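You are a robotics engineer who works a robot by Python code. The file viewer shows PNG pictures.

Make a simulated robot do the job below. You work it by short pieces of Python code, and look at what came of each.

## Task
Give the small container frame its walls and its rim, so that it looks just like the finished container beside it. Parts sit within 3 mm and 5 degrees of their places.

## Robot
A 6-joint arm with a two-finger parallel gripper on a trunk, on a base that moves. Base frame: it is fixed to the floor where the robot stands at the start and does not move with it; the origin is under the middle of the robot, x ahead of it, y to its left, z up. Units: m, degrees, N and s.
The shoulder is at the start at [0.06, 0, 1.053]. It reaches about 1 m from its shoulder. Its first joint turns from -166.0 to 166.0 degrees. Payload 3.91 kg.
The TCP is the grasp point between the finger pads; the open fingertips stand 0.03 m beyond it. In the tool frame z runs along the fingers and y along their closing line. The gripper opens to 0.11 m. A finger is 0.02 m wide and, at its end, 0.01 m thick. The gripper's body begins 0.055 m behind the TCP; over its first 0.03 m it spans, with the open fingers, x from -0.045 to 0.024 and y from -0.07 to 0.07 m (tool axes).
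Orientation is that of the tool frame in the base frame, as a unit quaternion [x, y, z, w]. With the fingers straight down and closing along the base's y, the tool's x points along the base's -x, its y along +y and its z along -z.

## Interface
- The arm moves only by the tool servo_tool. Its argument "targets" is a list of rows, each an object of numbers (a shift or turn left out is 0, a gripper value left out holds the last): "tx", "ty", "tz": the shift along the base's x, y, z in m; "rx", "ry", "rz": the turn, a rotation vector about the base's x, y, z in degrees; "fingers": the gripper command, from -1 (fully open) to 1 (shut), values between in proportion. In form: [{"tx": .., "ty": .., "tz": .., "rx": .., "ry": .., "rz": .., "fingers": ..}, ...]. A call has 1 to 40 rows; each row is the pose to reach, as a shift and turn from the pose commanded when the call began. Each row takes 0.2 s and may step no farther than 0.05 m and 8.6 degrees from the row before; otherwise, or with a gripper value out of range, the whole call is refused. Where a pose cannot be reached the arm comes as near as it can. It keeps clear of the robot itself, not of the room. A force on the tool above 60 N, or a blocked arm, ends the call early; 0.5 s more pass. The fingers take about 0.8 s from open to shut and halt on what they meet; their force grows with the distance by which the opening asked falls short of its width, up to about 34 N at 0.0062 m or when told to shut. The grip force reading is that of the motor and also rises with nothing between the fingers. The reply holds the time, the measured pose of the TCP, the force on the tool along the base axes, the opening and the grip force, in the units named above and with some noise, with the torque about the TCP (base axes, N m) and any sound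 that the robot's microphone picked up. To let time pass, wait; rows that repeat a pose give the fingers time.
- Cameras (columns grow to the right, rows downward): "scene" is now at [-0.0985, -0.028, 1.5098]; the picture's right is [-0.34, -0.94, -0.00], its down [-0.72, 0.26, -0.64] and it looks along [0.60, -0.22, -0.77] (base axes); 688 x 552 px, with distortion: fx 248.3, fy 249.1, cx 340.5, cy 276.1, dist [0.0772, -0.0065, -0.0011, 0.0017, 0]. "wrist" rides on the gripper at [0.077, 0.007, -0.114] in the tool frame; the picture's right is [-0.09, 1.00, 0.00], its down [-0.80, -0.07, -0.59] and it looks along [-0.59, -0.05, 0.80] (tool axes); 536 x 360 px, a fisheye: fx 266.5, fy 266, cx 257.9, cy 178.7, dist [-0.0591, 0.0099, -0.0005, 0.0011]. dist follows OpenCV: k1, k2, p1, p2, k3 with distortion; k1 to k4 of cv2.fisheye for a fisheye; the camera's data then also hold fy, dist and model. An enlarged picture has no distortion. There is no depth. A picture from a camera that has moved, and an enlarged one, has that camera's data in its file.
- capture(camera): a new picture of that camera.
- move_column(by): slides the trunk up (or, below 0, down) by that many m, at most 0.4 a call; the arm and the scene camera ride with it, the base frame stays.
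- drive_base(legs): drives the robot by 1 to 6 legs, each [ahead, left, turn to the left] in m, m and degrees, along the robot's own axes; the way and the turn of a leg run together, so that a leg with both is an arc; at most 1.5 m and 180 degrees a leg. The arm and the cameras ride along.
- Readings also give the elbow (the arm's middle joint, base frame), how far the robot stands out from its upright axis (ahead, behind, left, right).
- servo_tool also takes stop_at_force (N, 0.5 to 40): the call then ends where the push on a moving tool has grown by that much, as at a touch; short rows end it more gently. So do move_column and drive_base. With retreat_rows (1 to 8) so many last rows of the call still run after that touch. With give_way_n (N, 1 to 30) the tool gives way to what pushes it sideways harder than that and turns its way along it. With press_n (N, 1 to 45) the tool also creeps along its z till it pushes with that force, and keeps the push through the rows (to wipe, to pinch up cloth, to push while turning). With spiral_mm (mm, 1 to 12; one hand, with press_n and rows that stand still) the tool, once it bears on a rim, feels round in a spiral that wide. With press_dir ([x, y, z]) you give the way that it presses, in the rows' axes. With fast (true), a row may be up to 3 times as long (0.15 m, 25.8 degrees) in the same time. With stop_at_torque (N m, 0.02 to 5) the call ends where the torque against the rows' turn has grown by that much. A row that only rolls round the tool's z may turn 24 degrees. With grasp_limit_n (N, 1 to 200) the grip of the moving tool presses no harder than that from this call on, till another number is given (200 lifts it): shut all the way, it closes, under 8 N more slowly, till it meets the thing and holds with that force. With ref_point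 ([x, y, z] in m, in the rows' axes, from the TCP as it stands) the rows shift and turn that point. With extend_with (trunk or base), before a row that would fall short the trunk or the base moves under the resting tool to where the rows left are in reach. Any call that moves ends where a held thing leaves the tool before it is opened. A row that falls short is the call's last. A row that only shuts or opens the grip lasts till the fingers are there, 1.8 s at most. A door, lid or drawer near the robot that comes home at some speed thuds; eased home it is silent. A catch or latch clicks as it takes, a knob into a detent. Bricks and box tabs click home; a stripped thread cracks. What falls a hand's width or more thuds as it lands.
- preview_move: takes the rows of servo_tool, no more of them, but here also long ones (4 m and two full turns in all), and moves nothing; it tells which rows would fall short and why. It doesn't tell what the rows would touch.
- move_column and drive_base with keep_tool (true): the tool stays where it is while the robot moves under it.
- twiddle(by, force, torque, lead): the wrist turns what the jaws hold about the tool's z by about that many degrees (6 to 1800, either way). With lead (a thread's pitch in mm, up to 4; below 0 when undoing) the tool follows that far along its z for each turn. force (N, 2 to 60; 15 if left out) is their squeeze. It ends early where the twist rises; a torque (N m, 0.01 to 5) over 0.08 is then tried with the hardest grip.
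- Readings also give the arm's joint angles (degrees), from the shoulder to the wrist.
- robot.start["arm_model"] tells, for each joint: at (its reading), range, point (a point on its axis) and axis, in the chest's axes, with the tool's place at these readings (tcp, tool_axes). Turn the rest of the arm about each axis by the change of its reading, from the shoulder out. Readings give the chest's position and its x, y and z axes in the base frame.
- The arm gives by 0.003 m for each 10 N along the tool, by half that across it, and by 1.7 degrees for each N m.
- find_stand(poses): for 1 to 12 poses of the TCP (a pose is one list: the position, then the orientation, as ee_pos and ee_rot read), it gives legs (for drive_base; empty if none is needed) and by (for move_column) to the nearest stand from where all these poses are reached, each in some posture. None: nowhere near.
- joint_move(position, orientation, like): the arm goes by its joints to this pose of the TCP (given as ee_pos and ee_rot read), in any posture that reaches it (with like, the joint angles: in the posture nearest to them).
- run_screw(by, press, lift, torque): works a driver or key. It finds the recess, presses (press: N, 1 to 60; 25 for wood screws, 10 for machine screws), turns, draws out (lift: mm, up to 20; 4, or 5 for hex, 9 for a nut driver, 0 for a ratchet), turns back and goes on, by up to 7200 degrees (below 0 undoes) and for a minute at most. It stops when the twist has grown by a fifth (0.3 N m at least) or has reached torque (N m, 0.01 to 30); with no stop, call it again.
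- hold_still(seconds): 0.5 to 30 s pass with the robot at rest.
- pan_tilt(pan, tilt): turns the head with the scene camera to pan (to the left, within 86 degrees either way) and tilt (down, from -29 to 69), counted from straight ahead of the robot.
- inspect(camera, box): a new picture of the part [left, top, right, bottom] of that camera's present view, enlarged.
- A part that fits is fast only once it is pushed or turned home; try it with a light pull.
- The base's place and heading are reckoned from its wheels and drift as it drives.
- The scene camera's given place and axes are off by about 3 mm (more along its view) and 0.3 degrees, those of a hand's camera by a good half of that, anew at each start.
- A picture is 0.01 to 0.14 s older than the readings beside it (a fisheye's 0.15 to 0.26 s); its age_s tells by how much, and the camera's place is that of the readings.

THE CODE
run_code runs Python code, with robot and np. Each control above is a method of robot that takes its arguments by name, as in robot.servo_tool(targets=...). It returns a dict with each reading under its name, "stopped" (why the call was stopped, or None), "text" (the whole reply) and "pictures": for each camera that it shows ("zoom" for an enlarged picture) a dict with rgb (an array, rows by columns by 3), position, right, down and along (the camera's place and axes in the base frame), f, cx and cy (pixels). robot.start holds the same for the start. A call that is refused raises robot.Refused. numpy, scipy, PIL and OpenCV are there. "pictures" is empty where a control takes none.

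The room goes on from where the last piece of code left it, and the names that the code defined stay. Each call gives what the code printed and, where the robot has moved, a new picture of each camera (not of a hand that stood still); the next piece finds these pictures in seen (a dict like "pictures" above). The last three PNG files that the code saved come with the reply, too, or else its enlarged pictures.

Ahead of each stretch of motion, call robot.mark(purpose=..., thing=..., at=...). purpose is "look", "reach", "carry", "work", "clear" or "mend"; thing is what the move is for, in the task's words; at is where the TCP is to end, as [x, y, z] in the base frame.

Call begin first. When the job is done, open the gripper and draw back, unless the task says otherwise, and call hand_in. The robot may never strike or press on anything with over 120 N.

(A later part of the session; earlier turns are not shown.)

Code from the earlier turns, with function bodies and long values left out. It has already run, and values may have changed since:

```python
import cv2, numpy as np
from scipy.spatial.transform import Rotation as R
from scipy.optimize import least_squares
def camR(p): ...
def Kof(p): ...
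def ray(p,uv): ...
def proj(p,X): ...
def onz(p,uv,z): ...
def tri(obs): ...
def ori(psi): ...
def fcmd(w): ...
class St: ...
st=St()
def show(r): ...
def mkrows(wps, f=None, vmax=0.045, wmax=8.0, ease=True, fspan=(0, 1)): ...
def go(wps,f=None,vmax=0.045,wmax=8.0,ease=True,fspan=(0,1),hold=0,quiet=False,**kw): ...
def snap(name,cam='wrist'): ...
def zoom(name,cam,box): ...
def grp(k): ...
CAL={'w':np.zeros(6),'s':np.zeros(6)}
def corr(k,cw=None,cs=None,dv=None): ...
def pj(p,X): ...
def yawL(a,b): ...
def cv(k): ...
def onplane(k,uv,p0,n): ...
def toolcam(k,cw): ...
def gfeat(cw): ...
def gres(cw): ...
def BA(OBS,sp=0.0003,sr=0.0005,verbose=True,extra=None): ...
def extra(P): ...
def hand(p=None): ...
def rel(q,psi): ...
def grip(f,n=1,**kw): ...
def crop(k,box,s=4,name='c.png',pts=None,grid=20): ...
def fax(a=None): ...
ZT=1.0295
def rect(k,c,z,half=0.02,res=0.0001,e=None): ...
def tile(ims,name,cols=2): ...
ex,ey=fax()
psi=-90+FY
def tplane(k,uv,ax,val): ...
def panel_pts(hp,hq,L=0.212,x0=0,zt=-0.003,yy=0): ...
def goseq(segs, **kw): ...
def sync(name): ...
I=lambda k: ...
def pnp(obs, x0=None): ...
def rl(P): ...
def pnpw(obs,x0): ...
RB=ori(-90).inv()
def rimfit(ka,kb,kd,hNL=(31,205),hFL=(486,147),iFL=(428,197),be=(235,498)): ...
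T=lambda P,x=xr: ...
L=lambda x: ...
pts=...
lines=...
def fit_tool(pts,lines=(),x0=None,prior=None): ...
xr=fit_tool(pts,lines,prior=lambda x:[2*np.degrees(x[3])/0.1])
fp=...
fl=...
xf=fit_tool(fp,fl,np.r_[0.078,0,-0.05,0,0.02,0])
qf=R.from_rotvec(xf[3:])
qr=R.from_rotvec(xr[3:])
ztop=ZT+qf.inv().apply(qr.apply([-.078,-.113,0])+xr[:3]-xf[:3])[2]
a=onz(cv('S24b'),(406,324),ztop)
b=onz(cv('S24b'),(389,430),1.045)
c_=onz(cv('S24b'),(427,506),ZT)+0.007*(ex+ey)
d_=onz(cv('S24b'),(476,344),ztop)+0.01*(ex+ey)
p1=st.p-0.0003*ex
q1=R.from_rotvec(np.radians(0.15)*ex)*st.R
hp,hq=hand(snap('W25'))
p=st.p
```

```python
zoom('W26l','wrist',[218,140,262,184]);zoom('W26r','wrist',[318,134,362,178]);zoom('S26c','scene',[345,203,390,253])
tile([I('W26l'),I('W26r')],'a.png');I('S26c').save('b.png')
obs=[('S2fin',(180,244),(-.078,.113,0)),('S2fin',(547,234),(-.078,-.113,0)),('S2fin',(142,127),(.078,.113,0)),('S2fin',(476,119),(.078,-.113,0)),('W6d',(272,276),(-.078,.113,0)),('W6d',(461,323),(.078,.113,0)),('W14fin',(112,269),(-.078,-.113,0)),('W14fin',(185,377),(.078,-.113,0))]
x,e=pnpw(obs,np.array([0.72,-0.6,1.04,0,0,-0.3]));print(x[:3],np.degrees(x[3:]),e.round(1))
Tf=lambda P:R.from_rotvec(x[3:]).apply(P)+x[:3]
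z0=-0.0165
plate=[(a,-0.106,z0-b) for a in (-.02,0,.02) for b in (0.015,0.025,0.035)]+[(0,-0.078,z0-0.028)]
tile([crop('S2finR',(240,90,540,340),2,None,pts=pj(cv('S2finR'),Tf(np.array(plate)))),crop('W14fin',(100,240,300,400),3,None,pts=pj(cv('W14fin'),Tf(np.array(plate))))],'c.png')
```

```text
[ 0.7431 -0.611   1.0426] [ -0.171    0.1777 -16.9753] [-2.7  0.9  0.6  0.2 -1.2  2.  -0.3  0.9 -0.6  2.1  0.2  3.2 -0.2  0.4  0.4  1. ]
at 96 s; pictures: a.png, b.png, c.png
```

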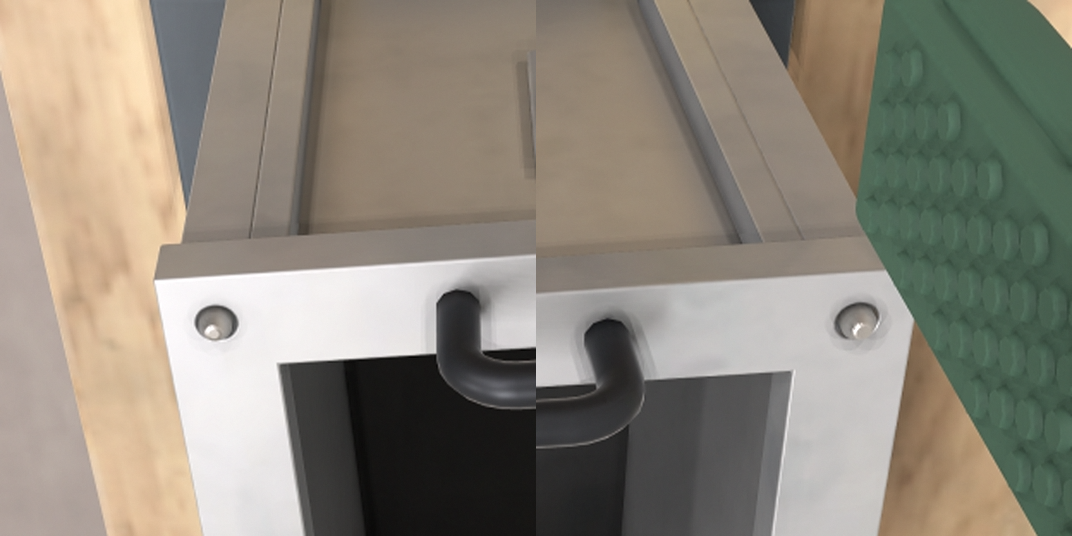

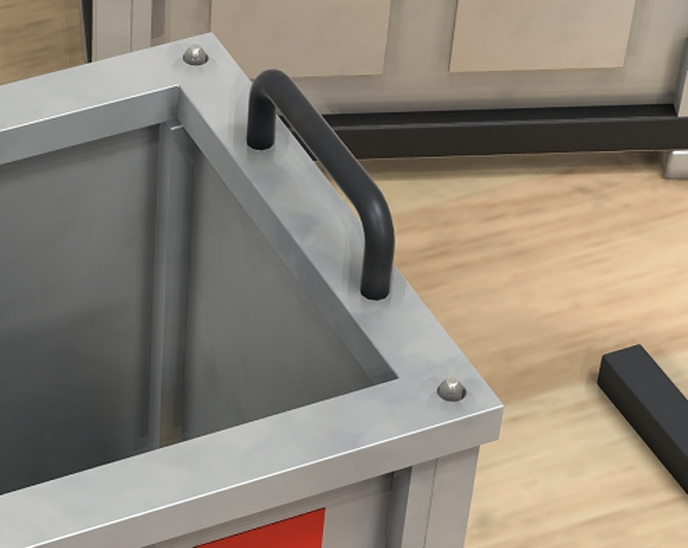

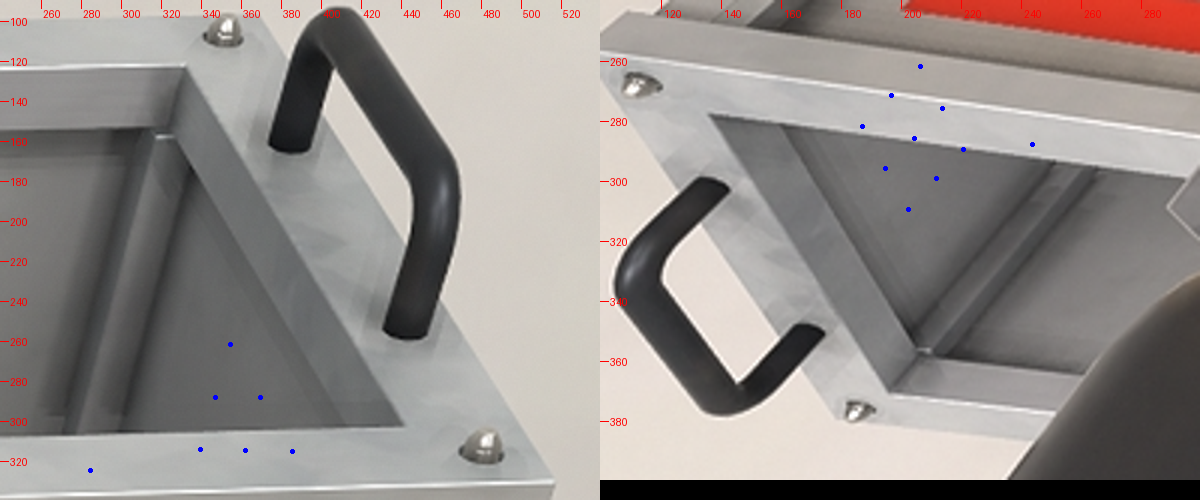

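Request:
hand_in()

```text
Handed in.
```

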